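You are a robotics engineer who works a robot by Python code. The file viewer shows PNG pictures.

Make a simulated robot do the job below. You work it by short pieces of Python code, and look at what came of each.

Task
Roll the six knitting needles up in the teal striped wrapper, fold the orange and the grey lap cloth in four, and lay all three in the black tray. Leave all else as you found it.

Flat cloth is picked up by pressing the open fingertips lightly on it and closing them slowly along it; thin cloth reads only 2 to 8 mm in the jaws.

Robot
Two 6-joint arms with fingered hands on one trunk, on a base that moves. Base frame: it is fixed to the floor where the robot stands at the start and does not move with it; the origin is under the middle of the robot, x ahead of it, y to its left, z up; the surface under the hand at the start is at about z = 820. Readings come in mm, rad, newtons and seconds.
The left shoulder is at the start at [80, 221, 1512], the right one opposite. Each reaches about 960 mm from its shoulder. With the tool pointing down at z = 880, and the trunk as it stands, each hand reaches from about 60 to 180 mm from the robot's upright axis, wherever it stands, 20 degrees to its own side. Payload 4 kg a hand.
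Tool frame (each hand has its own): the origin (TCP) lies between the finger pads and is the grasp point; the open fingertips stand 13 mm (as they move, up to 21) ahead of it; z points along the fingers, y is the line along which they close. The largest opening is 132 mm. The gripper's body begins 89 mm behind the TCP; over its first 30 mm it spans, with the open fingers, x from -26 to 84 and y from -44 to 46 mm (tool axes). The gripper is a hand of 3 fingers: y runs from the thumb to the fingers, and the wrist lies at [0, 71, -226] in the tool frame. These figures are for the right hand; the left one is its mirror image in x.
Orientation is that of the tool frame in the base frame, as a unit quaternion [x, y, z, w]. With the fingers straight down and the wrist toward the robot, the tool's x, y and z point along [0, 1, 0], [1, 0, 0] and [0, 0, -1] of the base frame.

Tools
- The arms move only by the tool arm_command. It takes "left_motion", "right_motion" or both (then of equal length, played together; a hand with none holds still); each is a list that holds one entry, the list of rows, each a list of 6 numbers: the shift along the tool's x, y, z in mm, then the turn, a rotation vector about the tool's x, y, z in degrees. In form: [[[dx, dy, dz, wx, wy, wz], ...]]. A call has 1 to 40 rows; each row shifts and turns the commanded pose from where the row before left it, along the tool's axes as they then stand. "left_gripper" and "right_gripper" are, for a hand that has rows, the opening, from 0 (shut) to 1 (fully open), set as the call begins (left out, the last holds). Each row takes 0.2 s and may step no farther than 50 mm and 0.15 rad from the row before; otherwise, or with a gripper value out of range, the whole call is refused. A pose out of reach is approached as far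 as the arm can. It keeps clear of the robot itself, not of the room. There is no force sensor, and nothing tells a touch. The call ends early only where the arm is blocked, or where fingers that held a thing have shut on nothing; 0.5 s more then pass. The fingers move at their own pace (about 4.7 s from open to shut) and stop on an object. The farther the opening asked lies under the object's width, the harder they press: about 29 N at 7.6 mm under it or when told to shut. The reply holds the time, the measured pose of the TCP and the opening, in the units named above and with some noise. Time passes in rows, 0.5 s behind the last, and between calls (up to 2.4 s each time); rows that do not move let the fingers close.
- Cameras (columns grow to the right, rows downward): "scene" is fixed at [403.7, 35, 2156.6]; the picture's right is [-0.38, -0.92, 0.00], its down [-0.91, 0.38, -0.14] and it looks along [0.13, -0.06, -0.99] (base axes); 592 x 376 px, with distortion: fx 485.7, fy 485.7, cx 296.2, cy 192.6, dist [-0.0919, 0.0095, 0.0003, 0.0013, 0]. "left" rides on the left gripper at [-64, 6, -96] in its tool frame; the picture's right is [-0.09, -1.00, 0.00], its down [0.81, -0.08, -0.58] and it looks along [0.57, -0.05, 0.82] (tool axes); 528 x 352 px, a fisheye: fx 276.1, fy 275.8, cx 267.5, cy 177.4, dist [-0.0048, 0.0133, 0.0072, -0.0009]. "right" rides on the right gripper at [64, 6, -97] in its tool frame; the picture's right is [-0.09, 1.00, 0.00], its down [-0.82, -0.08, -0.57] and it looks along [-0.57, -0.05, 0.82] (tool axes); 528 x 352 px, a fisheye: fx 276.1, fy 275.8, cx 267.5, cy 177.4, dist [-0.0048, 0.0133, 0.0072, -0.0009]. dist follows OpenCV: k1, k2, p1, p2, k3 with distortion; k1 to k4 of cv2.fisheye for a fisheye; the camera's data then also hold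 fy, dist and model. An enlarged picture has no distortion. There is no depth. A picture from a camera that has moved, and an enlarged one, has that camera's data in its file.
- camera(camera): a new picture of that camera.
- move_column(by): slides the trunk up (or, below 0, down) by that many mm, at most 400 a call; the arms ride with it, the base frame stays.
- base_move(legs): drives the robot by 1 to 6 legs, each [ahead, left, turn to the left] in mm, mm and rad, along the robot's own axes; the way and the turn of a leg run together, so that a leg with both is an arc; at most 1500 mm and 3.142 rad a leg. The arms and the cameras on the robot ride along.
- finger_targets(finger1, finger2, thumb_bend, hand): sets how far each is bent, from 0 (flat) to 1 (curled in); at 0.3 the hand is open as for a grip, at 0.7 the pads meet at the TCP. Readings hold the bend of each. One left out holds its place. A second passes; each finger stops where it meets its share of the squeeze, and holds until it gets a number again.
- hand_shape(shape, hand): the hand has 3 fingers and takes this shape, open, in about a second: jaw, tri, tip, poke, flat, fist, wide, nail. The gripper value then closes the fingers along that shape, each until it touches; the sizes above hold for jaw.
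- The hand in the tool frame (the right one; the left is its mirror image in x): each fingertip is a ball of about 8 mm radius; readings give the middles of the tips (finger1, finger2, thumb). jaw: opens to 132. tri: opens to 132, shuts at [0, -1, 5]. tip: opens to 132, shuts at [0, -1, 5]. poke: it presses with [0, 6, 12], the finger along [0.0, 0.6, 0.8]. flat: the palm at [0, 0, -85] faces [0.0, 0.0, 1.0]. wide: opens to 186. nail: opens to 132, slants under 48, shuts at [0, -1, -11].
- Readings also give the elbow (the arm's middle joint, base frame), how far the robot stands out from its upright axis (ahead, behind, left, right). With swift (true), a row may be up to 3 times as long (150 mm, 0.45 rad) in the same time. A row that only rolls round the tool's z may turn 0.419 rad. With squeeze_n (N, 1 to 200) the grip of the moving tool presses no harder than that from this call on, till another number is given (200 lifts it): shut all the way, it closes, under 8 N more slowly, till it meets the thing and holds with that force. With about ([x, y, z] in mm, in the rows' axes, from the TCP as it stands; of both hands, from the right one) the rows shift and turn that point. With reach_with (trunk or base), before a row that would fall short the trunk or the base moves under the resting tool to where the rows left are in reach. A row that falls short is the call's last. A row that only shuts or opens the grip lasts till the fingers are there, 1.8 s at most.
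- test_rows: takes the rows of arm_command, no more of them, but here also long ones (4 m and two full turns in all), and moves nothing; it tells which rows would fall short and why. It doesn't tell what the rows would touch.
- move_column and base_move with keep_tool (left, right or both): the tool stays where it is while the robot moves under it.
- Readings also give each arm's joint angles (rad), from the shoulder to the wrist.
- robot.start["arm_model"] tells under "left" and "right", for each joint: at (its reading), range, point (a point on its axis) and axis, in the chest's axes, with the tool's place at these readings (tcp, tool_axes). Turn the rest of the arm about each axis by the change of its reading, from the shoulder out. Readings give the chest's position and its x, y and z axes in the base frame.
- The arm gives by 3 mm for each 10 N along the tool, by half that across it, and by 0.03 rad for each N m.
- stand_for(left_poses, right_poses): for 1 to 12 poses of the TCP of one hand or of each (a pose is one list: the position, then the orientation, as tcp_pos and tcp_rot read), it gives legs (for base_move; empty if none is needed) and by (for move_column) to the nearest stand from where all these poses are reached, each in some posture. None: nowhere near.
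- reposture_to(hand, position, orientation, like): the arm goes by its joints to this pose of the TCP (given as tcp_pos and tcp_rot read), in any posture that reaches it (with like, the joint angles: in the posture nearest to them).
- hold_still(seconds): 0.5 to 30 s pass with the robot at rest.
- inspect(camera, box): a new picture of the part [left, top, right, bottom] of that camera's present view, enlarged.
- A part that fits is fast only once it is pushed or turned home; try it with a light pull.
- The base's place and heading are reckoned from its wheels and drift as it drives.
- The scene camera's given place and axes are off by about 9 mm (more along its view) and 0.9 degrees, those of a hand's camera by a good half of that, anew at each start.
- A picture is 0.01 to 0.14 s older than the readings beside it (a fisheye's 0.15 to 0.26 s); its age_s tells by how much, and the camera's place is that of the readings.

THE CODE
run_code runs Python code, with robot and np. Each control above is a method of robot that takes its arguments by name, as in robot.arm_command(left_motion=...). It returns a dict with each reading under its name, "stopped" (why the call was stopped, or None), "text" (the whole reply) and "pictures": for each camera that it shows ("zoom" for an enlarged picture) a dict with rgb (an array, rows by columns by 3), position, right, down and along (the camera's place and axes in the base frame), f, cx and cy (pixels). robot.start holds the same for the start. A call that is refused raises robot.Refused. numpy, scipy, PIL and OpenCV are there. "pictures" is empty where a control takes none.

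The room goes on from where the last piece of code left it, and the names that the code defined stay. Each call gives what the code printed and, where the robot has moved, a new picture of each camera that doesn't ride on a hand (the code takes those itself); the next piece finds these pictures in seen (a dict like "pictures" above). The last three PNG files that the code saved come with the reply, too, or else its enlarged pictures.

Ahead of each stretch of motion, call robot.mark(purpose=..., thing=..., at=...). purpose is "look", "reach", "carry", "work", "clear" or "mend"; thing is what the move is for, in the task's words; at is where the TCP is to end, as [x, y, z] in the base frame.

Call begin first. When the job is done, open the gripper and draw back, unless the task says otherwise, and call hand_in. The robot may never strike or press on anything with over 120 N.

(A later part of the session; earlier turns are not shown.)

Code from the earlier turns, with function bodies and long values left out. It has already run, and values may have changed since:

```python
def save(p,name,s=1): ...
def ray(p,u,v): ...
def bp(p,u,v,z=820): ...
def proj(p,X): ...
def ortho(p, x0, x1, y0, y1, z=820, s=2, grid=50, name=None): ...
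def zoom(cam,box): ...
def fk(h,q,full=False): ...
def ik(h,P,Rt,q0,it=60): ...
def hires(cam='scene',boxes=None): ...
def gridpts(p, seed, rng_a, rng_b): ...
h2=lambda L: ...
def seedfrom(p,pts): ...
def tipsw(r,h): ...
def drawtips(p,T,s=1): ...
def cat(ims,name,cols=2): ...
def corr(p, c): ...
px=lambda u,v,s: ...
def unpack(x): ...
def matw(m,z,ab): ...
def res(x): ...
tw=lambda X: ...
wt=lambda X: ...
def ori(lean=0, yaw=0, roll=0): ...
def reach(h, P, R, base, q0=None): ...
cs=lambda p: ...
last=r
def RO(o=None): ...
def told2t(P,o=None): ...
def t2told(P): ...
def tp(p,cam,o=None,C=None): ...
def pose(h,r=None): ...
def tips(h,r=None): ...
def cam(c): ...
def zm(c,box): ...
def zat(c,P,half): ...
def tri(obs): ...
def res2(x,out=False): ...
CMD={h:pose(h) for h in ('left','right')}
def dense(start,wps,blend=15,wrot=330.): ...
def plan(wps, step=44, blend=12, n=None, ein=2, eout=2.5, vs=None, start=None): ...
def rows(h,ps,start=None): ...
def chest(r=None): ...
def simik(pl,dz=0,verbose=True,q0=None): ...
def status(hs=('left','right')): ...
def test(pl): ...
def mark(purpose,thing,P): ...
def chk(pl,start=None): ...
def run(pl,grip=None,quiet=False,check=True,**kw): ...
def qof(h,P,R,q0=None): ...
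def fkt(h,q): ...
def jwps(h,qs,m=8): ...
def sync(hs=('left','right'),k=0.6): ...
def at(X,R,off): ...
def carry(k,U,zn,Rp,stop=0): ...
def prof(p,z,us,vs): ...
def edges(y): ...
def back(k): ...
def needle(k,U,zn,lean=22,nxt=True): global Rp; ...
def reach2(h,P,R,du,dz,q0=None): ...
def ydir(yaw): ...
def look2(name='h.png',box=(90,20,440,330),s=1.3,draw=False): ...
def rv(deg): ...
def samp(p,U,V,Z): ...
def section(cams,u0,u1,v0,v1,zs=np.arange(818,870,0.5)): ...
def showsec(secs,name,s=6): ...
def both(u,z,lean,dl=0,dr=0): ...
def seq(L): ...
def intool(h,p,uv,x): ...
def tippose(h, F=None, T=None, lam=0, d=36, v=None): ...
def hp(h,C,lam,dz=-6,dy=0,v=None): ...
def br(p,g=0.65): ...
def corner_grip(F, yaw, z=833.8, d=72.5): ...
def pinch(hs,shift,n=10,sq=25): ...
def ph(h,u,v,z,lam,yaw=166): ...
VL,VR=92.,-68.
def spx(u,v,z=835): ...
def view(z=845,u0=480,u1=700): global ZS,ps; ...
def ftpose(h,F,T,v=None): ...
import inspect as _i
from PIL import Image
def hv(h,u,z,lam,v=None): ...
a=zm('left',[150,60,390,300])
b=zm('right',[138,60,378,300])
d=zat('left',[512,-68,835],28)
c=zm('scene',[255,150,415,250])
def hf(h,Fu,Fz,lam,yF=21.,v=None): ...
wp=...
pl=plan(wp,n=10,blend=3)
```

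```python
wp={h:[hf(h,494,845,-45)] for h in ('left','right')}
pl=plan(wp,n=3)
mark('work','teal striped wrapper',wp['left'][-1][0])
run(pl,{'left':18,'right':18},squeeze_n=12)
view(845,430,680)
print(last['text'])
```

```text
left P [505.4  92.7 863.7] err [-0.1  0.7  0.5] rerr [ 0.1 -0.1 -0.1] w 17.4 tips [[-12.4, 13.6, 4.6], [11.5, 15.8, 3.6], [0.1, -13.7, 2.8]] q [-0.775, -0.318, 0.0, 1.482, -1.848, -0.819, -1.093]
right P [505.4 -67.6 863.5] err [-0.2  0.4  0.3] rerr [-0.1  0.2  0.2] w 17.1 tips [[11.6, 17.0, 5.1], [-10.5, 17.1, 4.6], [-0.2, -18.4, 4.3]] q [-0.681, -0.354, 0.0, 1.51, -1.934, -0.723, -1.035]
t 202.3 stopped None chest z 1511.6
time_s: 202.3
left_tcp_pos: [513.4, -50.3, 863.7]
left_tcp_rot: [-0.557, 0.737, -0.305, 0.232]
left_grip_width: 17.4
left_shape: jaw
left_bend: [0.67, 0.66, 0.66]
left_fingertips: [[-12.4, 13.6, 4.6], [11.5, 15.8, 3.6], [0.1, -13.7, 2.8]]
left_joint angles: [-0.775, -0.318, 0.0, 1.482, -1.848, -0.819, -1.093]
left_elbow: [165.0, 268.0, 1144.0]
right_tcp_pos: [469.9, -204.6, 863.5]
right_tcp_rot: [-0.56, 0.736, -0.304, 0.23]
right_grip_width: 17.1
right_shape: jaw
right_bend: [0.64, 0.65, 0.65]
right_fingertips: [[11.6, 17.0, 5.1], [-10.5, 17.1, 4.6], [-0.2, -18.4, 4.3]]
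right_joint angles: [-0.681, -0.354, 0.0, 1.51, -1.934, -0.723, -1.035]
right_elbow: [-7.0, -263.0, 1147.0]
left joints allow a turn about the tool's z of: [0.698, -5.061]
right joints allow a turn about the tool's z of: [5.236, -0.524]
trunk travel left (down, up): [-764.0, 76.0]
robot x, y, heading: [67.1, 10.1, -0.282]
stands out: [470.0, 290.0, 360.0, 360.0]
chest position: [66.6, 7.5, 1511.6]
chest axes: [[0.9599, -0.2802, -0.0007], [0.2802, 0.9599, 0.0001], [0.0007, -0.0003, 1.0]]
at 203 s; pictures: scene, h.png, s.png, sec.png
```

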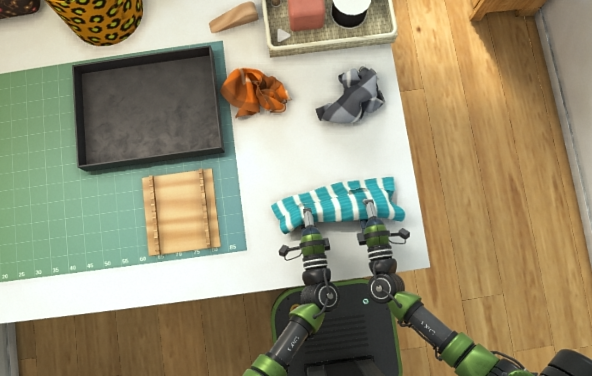

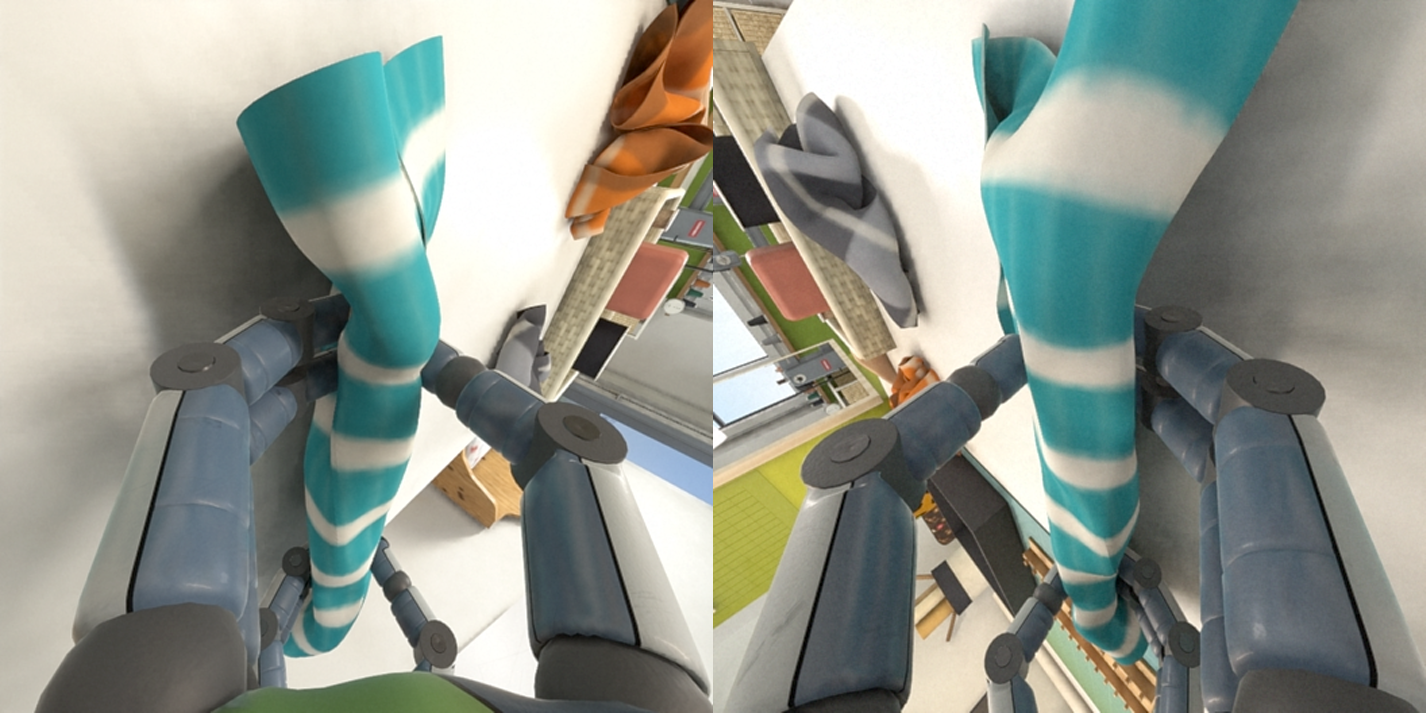

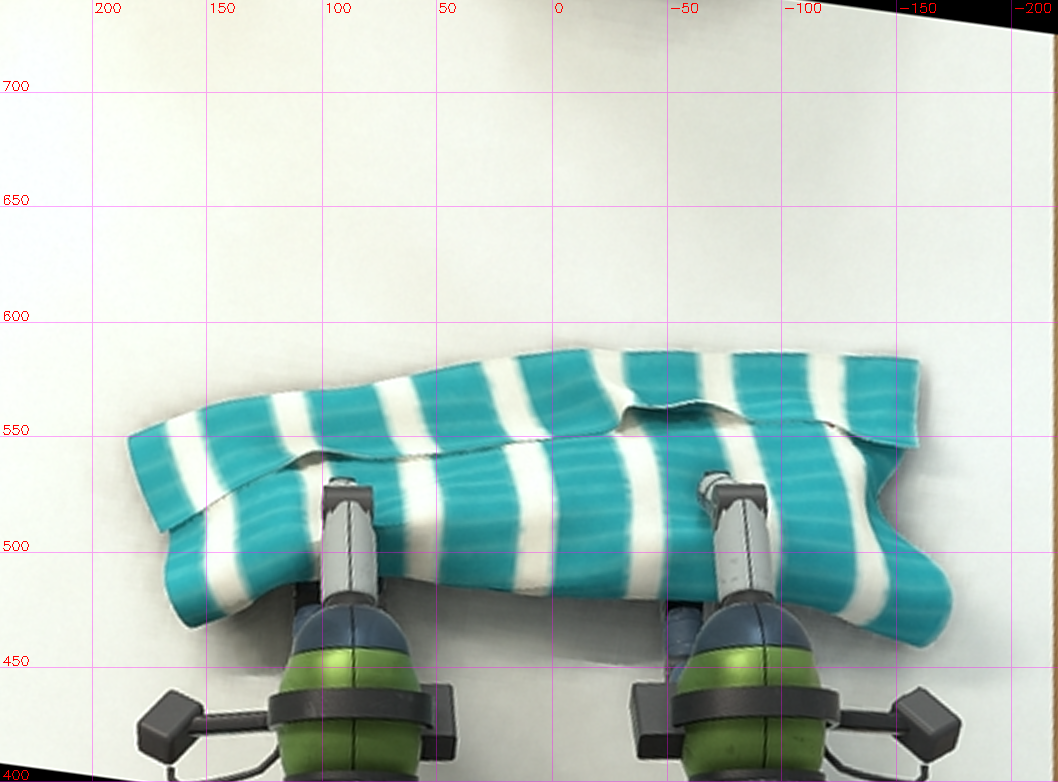

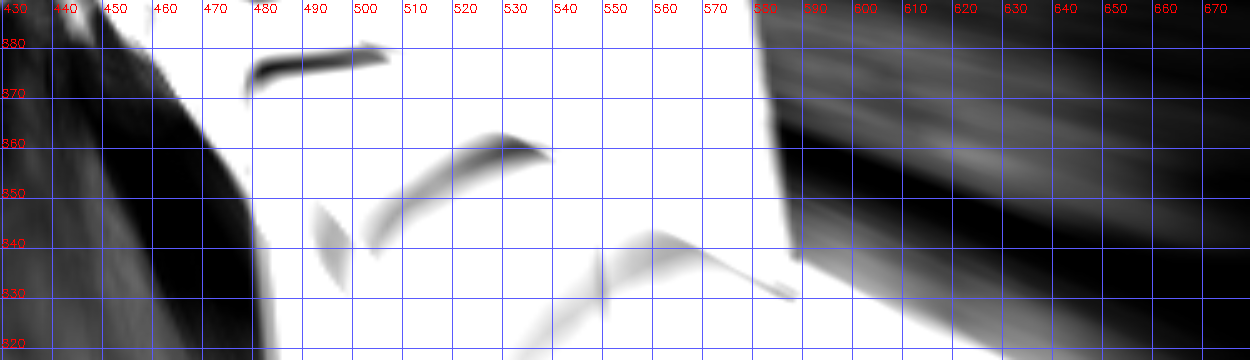

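```python
wp={h:[hf(h,496,848,-45),hf(h,503,872,-45)] for h in ('left','right')}
pl=plan(wp,n=8,blend=3,ein=4)
mark('work','teal striped wrapper',wp['left'][-1][0])
run(pl,{'left':18,'right':9},squeeze_n=12)
view(860,430,680)
```

```text
left P [514.3  92.4 890.7] err [-0.3  0.4  0.5] rerr [ 0.1 -0.1 -0.1] w 16.8 tips [[-12.3, 14.8, 6.3], [11.6, 16.7, 5.0], [-0.2, -16.2, 4.2]] q [-0.749, -0.335, 0.0, 1.583, -1.784, -0.773, -1.199]
right P [514.2 -68.3 890.6] err [-0.4 -0.3  0.4] rerr [-0.2  0.1  0.2] w 5.7 tips [[12.4, 9.9, 5.3], [-12.2, 10.9, 5.2], [0.2, -9.4, 2.4]] q [-0.653, -0.374, 0.0, 1.611, -1.859, -0.67, -1.145]
t 205.6 stopped None chest z 1511.6
at 207 s; pictures: scene, h.png, s.png, sec.png
```

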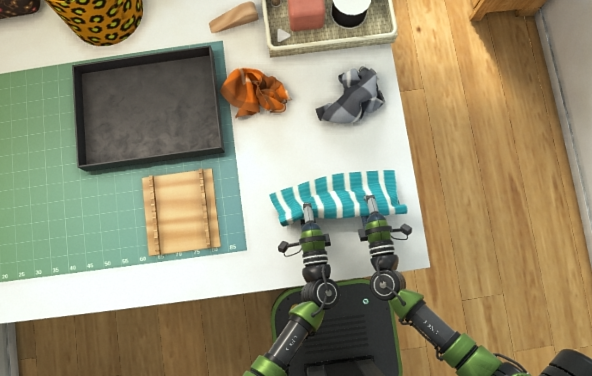

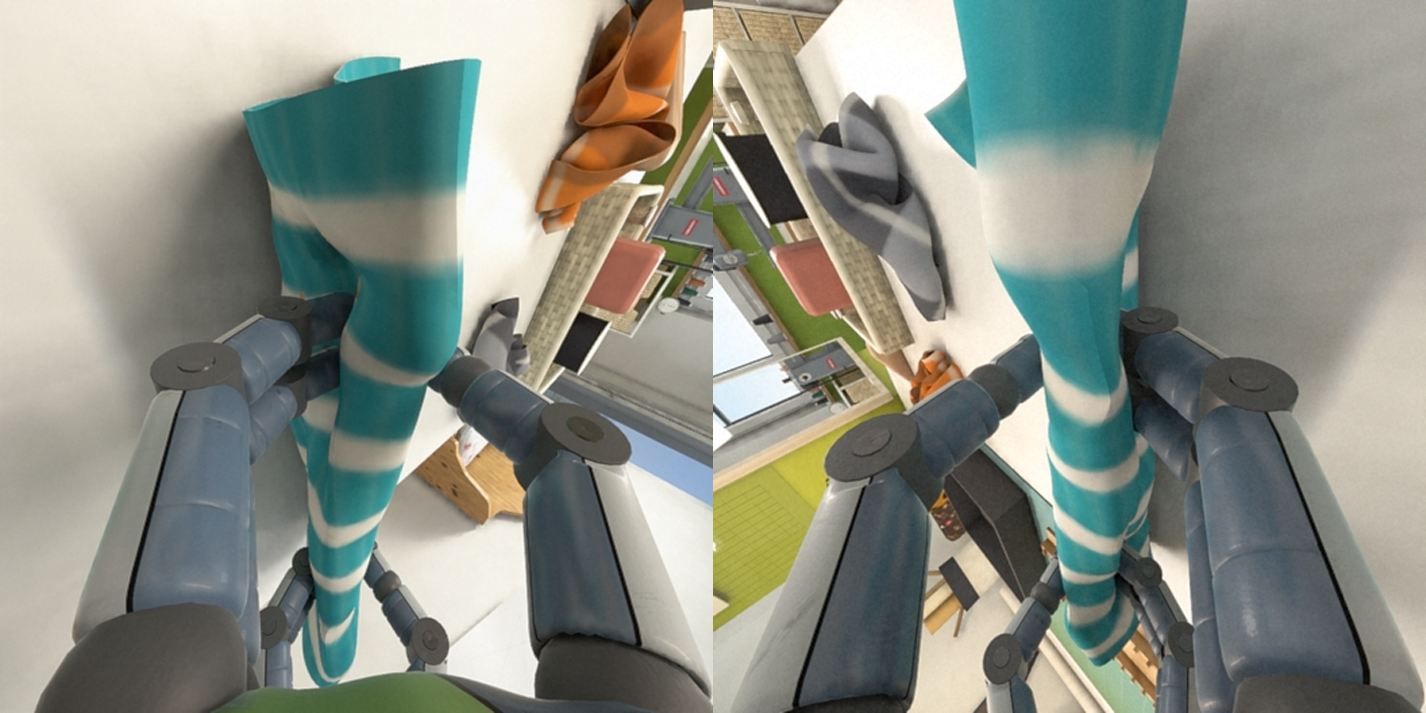

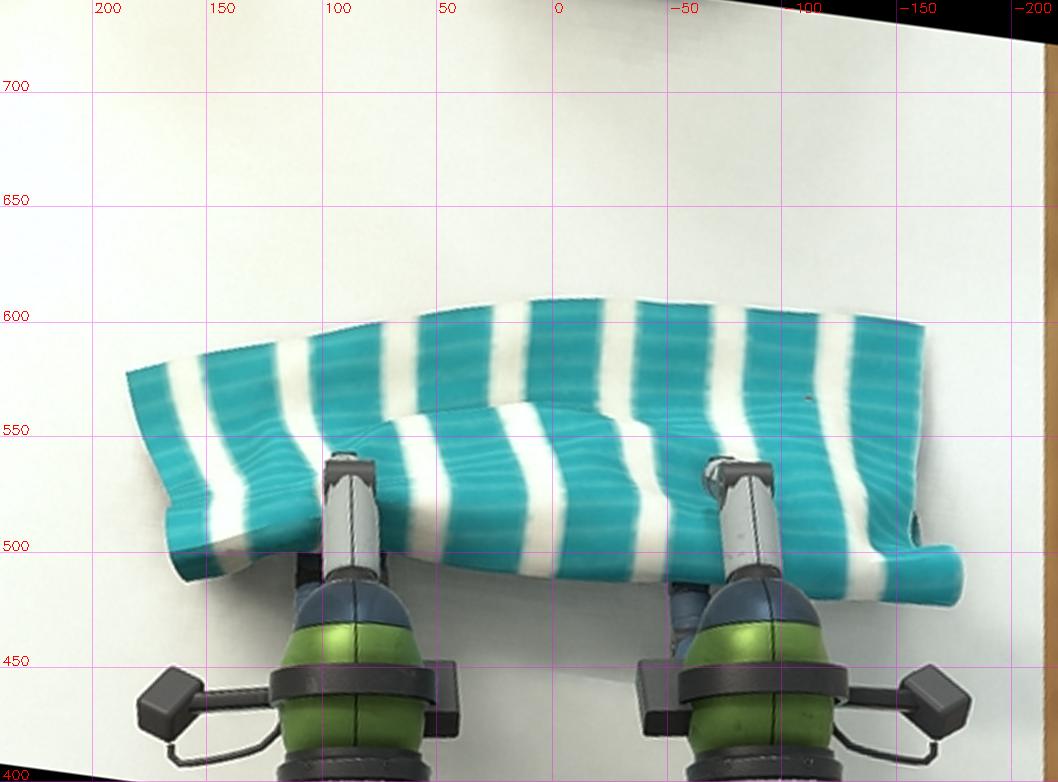

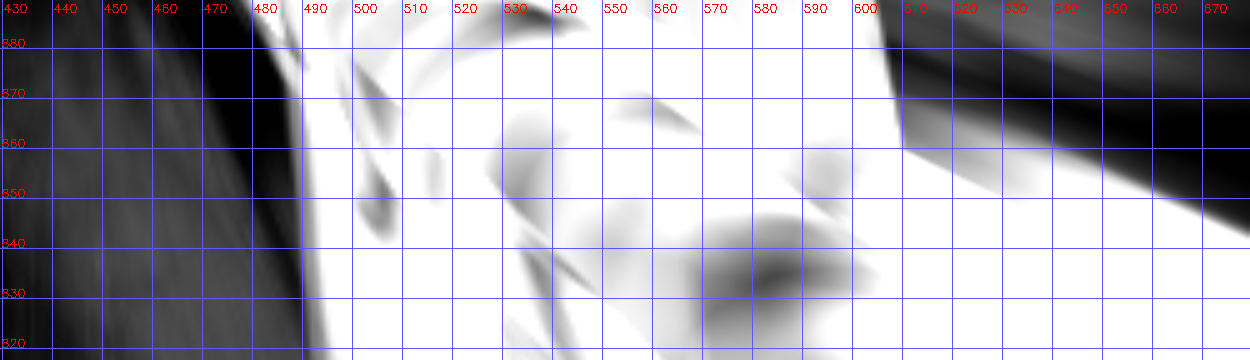

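```python
c=zm('scene',[262,155,412,245]); Image.fromarray(c['rgb']).resize((1184,710),Image.LANCZOS).save('s.png')
a=zm('left',[150,0,390,200]); b=zm('right',[138,0,378,200]); a2=zm('left',[170,150,330,350]); b2=zm('right',[200,150,360,350])
def gam(x,g=0.6): return (255*(x/255.)**g).astype(np.uint8)
cat([gam(a['rgb']),gam(b['rgb'])],'h.png')
cat([gam(a2['rgb']),gam(b2['rgb'])],'h2.png')
```

```text
at 210 s; pictures: s.png, h.png, h2.png
```

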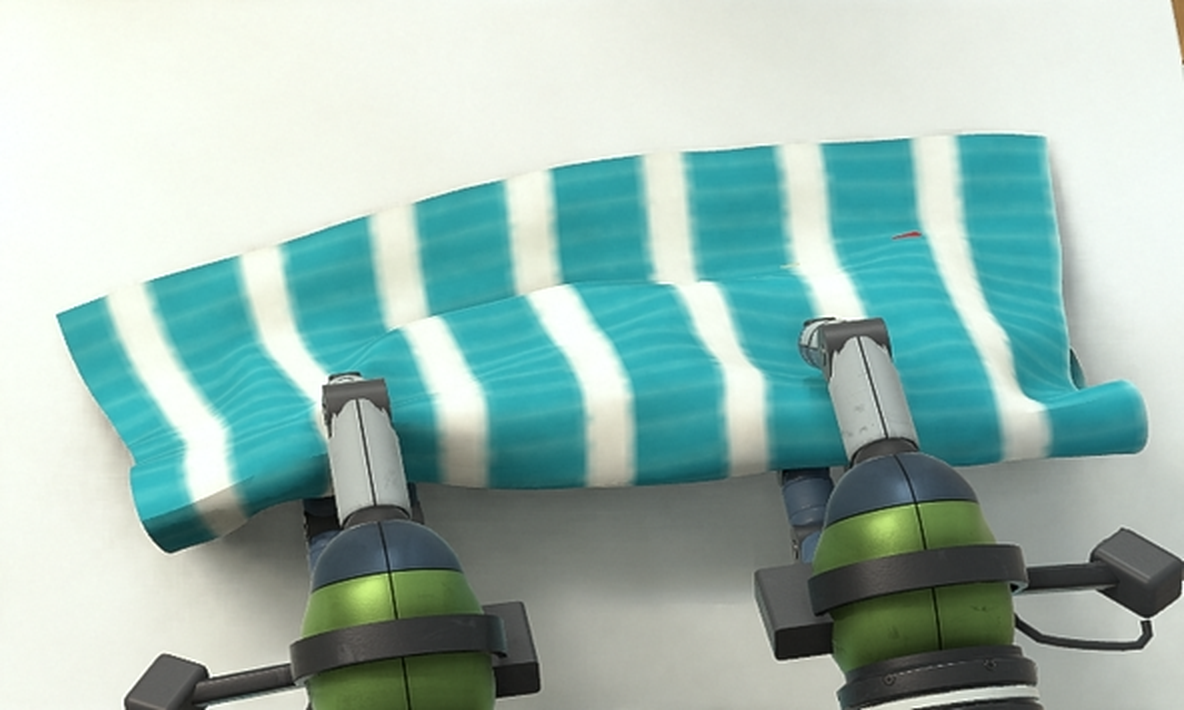

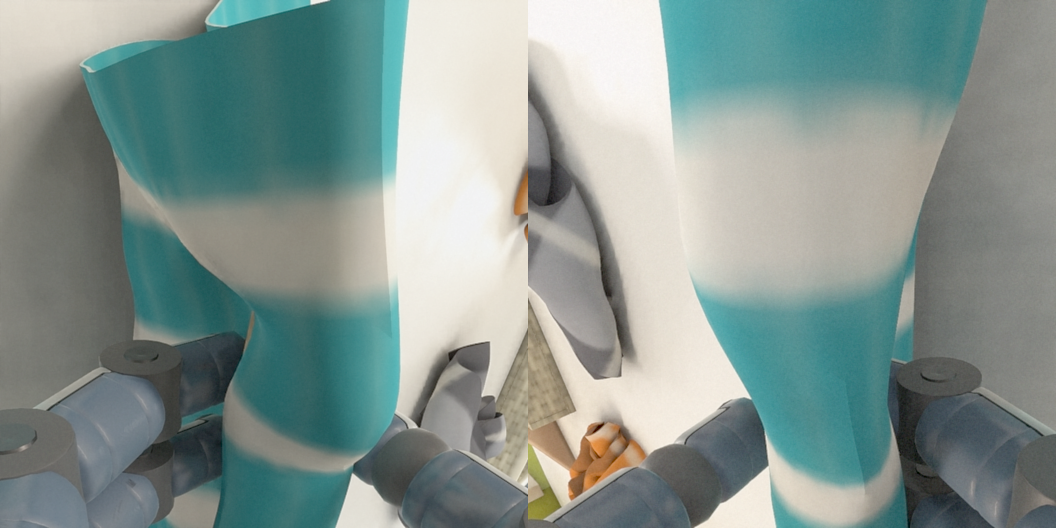

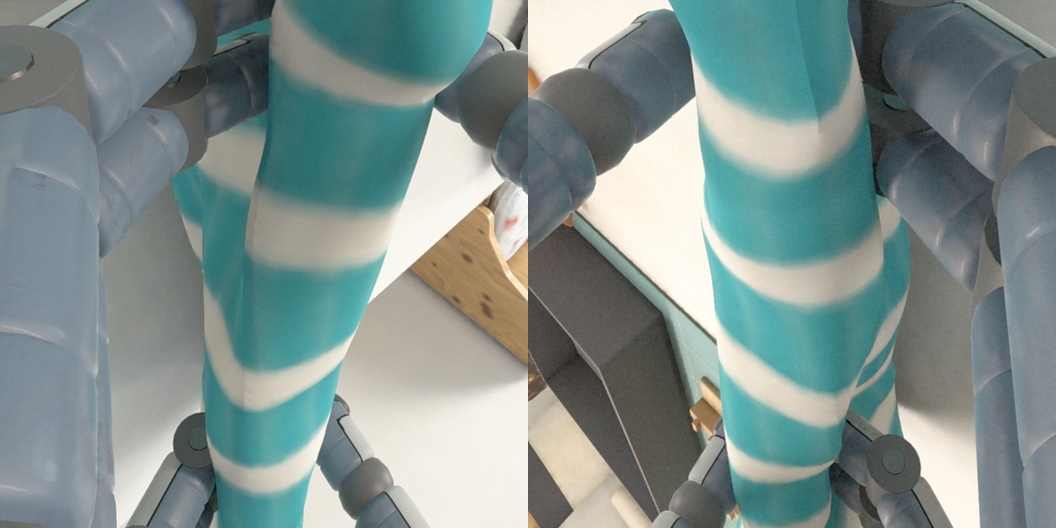

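```python
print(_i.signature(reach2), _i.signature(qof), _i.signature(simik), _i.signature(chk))
print(reach2('left',np.array([600,130,834.]),ori(0,-90),0,0))
import itertools
for h,v,sg in (('left',135,-1),('right',-125,1)):
    for yaw in (60,90,110,135,180):
        s=''
        for u in (260,300,340,380,450,550,650,700,740):
            r=reach2(h,np.array([u,v,836.]),ori(0,sg*yaw),0,0)
            s+=f' {u}:{r if not isinstance(r,(tuple,list)) else r[0]}'
        print(h,yaw,s)
```

```text
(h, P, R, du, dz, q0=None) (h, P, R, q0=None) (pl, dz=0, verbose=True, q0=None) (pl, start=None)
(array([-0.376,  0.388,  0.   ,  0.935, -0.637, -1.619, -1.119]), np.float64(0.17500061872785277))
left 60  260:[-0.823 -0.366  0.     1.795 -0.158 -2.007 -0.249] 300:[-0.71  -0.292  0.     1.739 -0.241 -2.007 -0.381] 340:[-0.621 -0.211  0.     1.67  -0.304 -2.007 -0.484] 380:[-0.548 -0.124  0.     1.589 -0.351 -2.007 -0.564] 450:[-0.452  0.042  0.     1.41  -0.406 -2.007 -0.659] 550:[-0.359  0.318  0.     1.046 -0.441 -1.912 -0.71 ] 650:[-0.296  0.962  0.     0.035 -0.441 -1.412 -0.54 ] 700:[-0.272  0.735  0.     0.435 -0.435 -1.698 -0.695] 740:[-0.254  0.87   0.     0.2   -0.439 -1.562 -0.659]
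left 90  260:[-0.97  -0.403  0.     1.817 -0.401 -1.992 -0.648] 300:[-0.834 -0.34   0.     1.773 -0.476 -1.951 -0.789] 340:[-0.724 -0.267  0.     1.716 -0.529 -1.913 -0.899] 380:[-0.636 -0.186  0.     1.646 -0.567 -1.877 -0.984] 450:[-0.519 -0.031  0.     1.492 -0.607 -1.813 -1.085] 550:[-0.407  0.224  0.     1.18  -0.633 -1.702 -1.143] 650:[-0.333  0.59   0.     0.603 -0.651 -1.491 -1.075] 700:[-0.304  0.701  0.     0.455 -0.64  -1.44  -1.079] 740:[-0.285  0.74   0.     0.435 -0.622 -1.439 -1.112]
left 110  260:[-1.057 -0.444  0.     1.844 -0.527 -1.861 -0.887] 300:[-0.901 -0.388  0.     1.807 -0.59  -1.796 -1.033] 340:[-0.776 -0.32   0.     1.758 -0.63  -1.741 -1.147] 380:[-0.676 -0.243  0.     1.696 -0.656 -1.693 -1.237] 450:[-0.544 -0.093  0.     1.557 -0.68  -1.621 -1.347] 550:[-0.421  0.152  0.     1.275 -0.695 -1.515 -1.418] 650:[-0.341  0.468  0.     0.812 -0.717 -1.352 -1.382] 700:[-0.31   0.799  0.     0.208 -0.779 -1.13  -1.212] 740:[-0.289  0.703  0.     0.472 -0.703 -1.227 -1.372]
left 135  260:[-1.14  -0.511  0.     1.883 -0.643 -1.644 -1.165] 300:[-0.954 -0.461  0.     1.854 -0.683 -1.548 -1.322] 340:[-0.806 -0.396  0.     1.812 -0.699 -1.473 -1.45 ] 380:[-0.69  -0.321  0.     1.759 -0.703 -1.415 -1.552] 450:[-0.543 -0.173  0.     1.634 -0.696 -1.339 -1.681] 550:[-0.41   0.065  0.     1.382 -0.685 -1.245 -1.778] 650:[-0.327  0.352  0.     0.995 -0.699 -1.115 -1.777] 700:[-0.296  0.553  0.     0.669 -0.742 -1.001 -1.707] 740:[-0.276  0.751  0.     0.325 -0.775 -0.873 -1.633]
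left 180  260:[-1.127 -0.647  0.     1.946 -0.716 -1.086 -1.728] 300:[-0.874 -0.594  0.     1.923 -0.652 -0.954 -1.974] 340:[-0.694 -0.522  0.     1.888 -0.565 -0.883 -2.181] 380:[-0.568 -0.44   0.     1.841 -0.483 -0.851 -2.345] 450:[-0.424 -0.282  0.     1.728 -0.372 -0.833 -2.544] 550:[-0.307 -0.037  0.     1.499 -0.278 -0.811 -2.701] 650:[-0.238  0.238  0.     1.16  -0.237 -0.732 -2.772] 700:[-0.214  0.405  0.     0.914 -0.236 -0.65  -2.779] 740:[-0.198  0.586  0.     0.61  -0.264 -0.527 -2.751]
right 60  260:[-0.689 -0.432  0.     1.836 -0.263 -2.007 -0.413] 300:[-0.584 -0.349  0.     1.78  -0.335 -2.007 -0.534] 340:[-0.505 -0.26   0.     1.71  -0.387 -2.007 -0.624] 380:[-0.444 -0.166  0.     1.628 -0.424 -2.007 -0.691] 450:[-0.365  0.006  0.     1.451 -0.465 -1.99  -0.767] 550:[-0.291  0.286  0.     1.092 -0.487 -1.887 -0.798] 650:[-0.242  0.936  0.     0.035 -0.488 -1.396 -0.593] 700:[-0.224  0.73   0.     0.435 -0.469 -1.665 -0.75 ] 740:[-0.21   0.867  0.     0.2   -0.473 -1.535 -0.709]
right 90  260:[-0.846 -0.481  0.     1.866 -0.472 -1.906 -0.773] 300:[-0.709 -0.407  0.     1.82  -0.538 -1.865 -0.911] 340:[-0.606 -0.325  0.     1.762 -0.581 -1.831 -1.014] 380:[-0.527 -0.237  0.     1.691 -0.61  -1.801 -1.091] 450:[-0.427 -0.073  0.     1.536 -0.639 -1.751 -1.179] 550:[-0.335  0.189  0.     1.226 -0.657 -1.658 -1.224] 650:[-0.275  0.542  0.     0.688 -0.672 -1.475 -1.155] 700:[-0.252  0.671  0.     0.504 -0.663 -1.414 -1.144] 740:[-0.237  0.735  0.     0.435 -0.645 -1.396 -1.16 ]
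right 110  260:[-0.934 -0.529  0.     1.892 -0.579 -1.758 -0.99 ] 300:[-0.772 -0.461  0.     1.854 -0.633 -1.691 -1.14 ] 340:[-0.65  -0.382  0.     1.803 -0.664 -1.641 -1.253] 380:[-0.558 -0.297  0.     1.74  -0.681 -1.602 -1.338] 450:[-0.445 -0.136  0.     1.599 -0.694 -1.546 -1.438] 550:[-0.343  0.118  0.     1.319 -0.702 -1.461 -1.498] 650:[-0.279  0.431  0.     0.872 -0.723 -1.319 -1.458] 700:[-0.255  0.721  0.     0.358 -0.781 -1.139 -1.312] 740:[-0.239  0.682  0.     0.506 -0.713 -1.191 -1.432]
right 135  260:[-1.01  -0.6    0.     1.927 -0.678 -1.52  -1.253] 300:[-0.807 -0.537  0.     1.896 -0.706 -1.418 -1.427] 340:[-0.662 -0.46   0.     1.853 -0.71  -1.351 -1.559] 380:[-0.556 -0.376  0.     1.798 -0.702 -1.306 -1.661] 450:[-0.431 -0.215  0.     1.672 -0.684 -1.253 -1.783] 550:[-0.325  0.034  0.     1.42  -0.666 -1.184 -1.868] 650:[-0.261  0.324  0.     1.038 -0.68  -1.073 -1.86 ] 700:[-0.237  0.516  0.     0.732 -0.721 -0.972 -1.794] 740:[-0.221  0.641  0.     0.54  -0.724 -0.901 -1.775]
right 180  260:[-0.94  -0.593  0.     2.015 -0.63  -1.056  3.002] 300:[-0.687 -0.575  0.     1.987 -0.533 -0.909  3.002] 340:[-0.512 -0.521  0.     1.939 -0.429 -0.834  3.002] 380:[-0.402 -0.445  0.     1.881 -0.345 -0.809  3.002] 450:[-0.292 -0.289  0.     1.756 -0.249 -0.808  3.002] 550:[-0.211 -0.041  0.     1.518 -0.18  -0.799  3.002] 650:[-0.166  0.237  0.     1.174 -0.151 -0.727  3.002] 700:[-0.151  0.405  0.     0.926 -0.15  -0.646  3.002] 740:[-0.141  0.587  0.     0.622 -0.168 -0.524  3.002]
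at 210 s; pictures: none, as the robot has not moved
```

```python
for h,v,sg in (('left',135,-1),('right',-125,1)):
    for yaw in (75,90,110,135,160):
        s=''
        for u in (220,260,300,340,380,450,550,600,650,700,740):
            r=reach2(h,np.array([u,v,836.]),ori(0,sg*yaw),0,0)
            s+=f' {u}:{r[1]:.1f}'
        print(h,yaw,s)
print(np.round(ori(0,-90),2), np.round(ori(20,-90),2), np.round(ori(0,-90,20),2))
import dis
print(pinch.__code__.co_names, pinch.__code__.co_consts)
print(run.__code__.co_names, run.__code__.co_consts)
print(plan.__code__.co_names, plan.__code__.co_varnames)
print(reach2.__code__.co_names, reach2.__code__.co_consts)
```

```text
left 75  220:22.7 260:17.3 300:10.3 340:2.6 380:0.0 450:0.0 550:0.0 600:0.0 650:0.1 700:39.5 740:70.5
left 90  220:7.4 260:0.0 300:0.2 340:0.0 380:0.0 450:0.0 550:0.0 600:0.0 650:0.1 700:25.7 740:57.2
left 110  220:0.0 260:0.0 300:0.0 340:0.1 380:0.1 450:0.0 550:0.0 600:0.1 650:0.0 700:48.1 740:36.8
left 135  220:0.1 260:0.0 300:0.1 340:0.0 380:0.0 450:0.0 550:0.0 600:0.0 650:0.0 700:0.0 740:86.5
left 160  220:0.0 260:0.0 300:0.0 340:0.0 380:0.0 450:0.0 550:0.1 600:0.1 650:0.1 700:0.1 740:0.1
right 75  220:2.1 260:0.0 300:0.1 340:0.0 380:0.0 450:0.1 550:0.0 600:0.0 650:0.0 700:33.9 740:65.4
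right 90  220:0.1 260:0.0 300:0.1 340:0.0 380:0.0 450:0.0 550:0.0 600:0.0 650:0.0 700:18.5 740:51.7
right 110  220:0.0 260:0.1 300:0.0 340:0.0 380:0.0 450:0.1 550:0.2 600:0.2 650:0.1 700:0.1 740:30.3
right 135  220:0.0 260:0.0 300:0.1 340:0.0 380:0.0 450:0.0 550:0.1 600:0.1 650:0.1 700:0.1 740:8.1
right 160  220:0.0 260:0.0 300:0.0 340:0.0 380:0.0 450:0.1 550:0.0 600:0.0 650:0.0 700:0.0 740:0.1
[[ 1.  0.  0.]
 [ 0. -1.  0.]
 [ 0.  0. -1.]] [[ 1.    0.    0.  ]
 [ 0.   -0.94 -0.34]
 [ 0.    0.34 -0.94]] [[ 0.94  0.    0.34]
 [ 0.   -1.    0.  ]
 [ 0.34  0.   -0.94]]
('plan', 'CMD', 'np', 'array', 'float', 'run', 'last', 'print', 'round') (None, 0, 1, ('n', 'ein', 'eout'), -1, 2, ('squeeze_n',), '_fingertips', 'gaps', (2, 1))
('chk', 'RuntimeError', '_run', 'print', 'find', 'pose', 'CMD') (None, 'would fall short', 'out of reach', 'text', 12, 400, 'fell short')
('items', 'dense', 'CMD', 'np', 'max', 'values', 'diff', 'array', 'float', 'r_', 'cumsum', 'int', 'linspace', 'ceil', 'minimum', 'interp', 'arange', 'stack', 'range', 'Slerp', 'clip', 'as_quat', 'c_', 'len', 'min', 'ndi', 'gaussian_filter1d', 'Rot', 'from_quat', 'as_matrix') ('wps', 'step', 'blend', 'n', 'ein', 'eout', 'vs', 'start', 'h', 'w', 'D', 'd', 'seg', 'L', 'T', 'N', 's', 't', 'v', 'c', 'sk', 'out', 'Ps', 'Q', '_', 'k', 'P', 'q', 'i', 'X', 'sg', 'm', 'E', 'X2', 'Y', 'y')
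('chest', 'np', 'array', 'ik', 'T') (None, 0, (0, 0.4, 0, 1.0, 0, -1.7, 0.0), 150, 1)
at 210 s; pictures: none, as the robot has not moved
```

```python
wp={'left':[hf('left',518,866,-36,yF=15),hf('left',530,856,-25,yF=15)],
    'right':[hf('right',514,868,-36,yF=11),hf('right',524,858,-25,yF=11)]}
pl=plan(wp,n=6,blend=5)
mark('mend','teal striped wrapper',wp['left'][-1][0])
run(pl)
view(825,430,700)
```

```text
left P [541.6  92.  867.3] err [-0.  -0.   0.7] rerr [ 0.2 -0.1  0. ] w 16.5 tips [[-12.4, 14.9, 6.1], [11.7, 16.3, 4.5], [0.4, -15.8, 2.9]] q [-0.565, -0.218, 0.0, 1.62, -1.044, -0.609, -1.923]
right P [532.4 -68.2 867. ] err [ 0.5 -0.2  0.1] rerr [ 0.2  0.1 -0. ] w 10.2 tips [[12.1, 13.1, 5.1], [-12.1, 13.8, 6.3], [0.1, -13.2, 3.6]] q [-0.499, -0.269, 0.0, 1.66, -1.002, -0.529, -1.983]
t 211.9 stopped None chest z 1511.6
at 213 s; pictures: scene, h.png, s.png, sec.png
```

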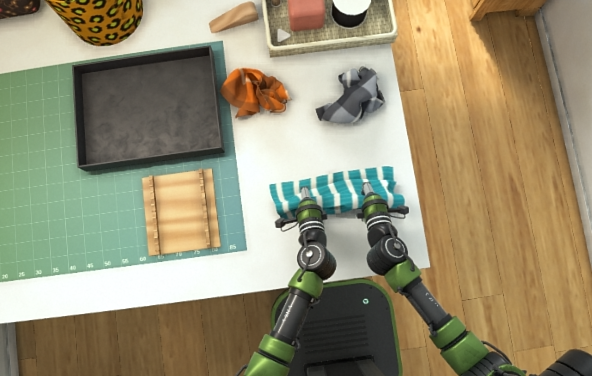

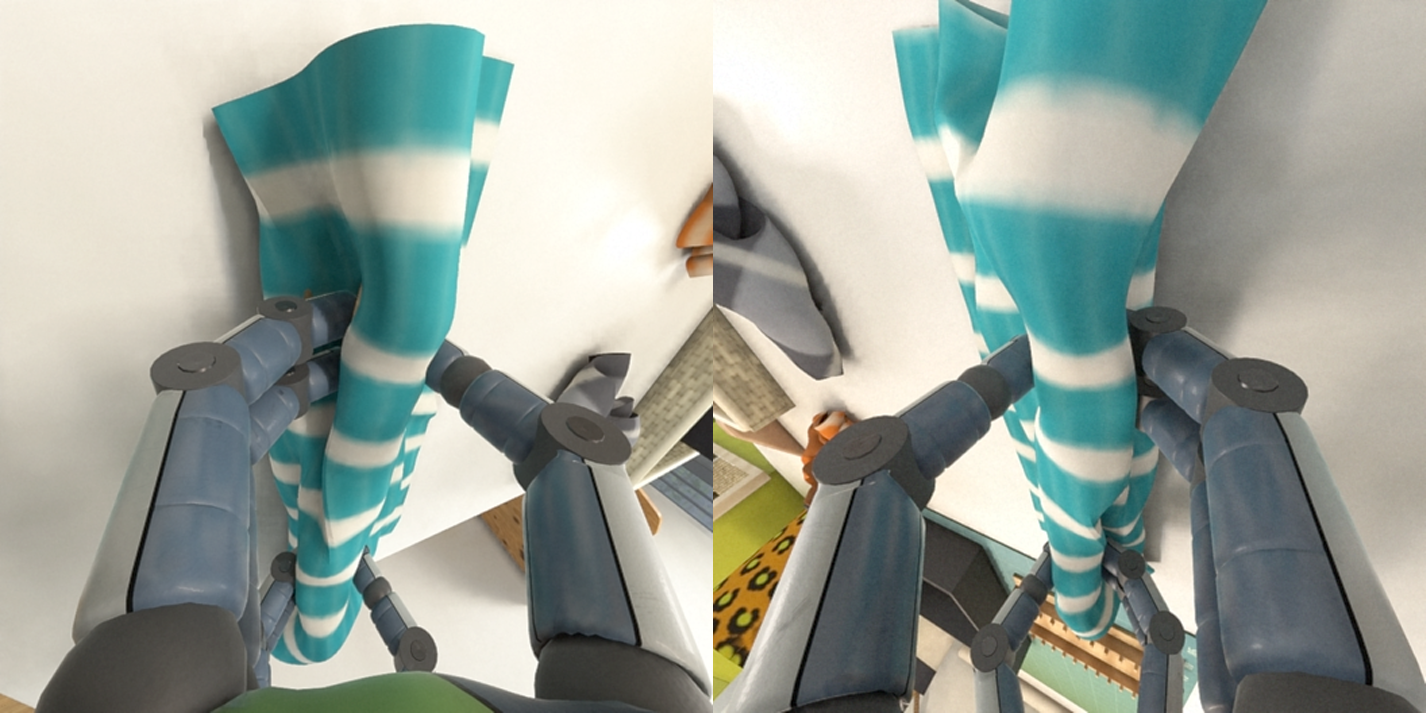

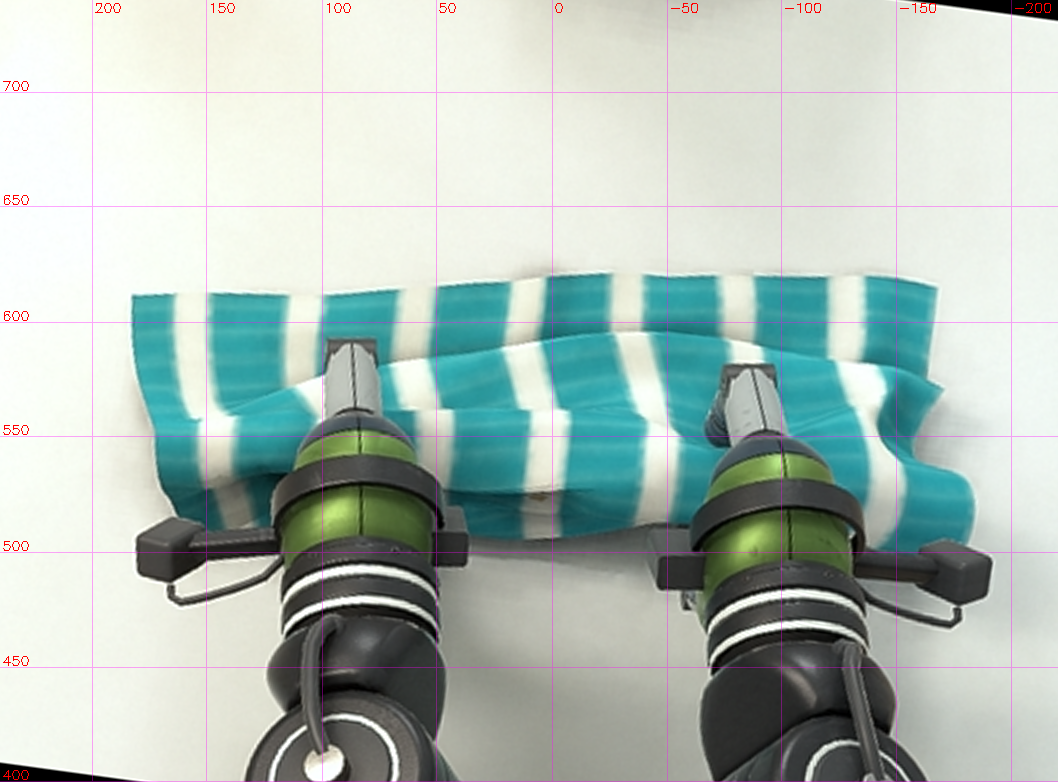

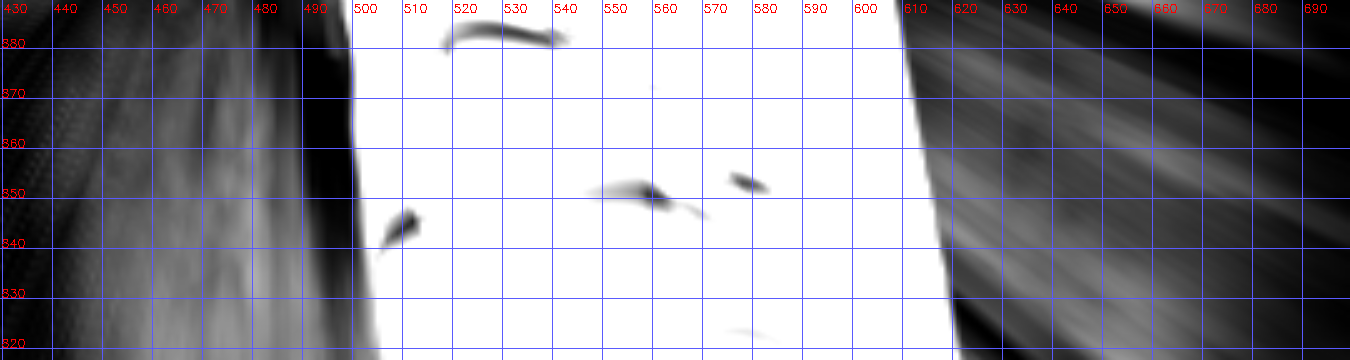

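```python
def hy(h,u,v,z,yaw=90,lean=0,roll=0):
    return (np.array([u,v,z],float), ori(lean,-yaw if h=='left' else yaw,roll if h=='left' else -roll))
print(np.round(hy('left',0,0,0,90,0,20)[1],2),np.round(hy('right',0,0,0,90,0,20)[1],2))
wp={'left':[hv('left',526,863,-22),hv('left',516,866,-18)],
    'right':[hv('right',515,863,-22),hv('right',508,866,-18)]}
pl=plan(wp,n=7,blend=5)
mark('clear','teal striped wrapper',wp['left'][-1][0])
run(pl,{'left':60,'right':60},squeeze_n=25)
wp={'left':[hv('left',512,895,-10),hy('left',535,125,930,150),hy('left',575,140,915,110)],
    'right':[hv('right',506,895,-10),hy('right',535,-105,930,150),hy('right',580,-118,915,110)]}
pl=plan(wp,blend=15)
mark('reach','teal striped wrapper',wp['left'][-1][0])
run(pl)
view(825,430,700)
```

```text
[[ 0.94  0.    0.34]
 [ 0.   -1.    0.  ]
 [ 0.34  0.   -0.94]] [[-0.94  0.    0.34]
 [ 0.    1.   -0.  ]
 [-0.34  0.   -0.94]]
left P [516.1  92.2 866. ] err [ 0.1  0.2 -0. ] rerr [ 0.2 -0.   0.1] w 59.7 tips [[-12.0, 38.1, 4.8], [12.2, 37.7, 6.4], [-0.1, -39.7, 4.5]] q [-0.572, -0.237, 0.0, 1.686, -0.819, -0.698, -2.122]
right P [508.8 -67.7 866.5] err [0.8 0.3 0.5] rerr [ 0.1  0.  -0.1] w 60.0 tips [[12.0, 37.8, 4.9], [-12.1, 37.5, 5.1], [-0.6, -38.7, 4.5]] q [-0.504, -0.283, 0.0, 1.724, -0.756, -0.63, -2.211]
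t 215.2 stopped None chest z 1511.6
left P [575.3 140.4 915.5] err [0.3 0.4 0.5] rerr [-0.  -0.1 -0. ] w 59.7 tips [[-12.0, 38.1, 4.8], [12.2, 37.7, 6.4], [-0.1, -39.7, 4.5]] q [-0.393, 0.164, 0.0, 1.499, -0.702, -1.674, -1.588]
right P [ 580.6 -118.   915.3] err [ 0.6 -0.   0.3] rerr [0.3 0.1 0.1] w 60.0 tips [[12.0, 37.8, 4.9], [-12.1, 37.5, 5.1], [-0.6, -38.7, 4.5]] q [-0.337, 0.159, 0.0, 1.508, -0.695, -1.627, -1.649]
t 218.5 stopped None chest z 1511.6
at 219 s; pictures: scene, h.png, s.png, sec.png
```

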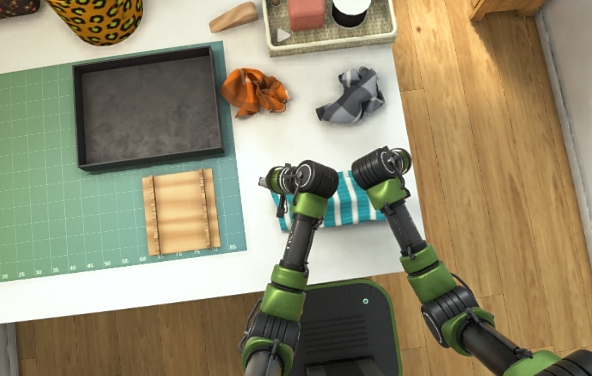

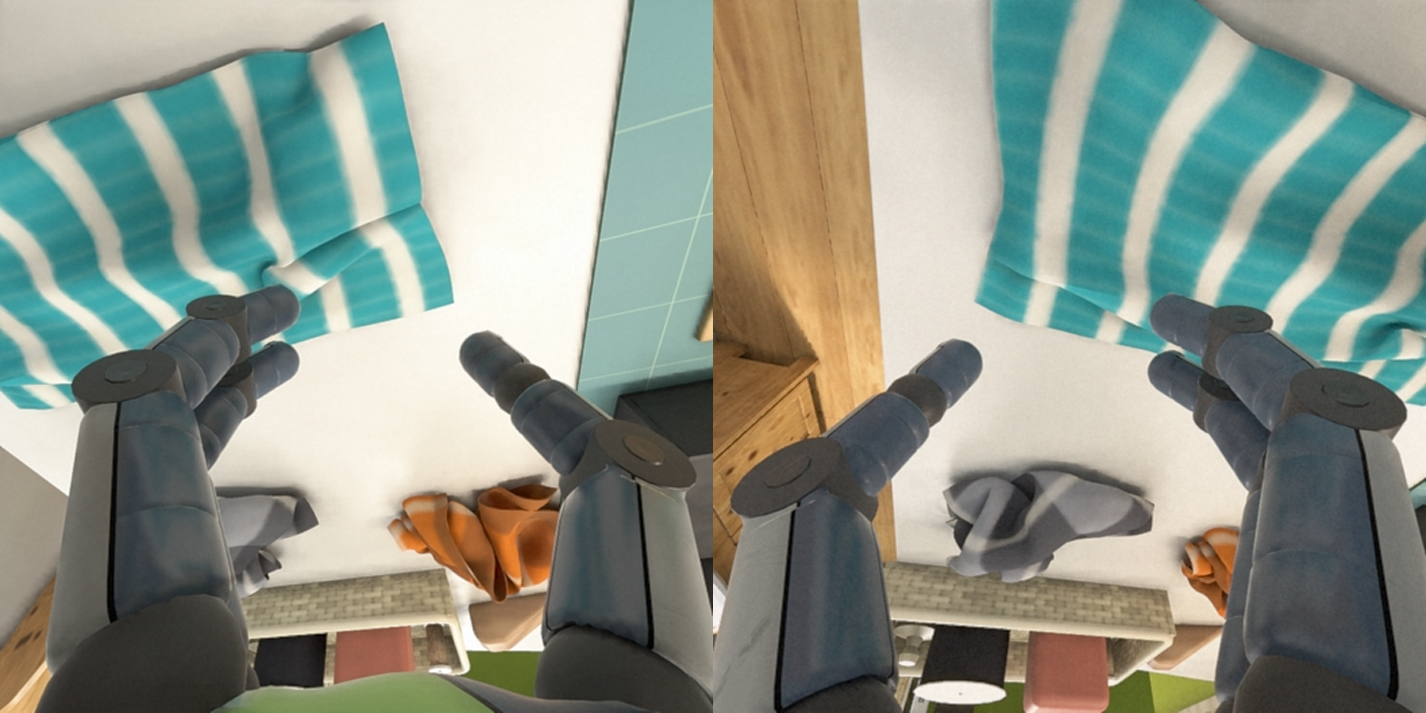

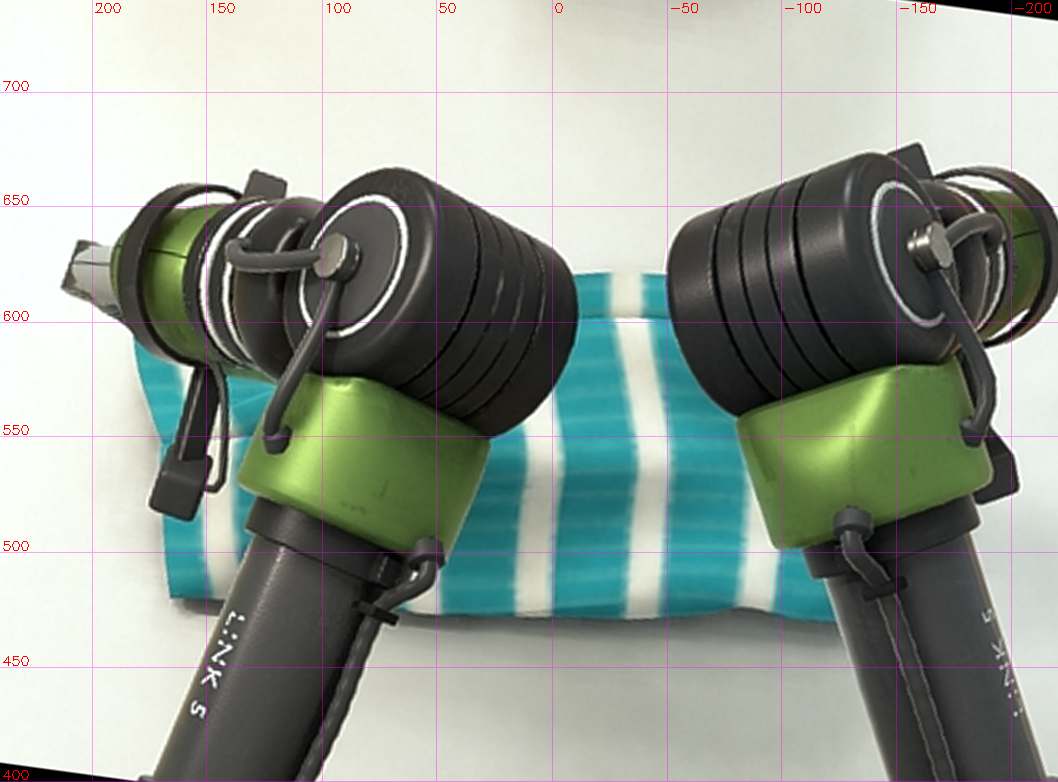

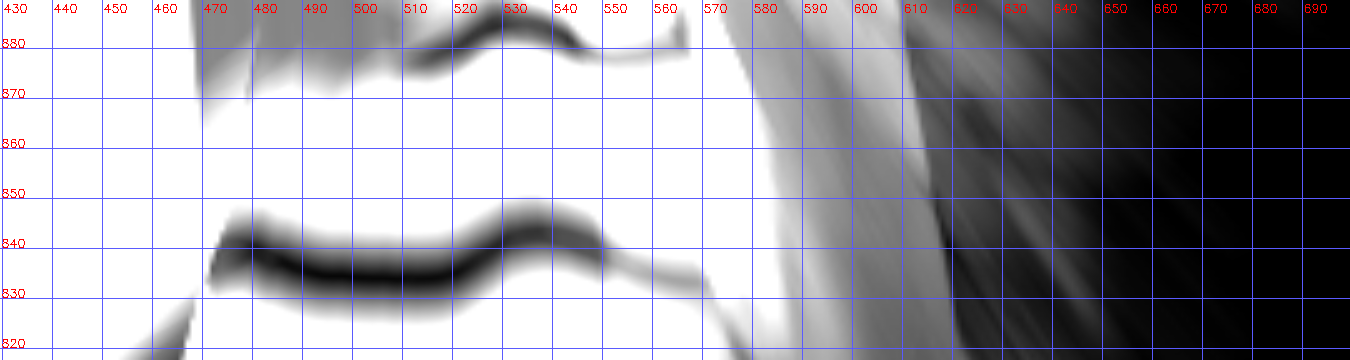

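```python
a=zm('left',[150,60,360,230]); b=zm('right',[168,60,378,230])
A=tp(a,'left') if 'tp' in globals() else a
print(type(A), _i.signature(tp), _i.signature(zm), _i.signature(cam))
cat([a['rgb'],b['rgb']],'h.png')
ia=ortho(a,500,650,40,200,z=823,s=4,grid=20); ib=ortho(b,500,650,-180,-20,z=823,s=4,grid=20)
print(type(ia))
cat([np.array(ia),np.array(ib)],'o.png')
```

```text
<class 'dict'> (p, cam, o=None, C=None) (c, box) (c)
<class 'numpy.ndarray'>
at 219 s; pictures: h.png, o.png
```

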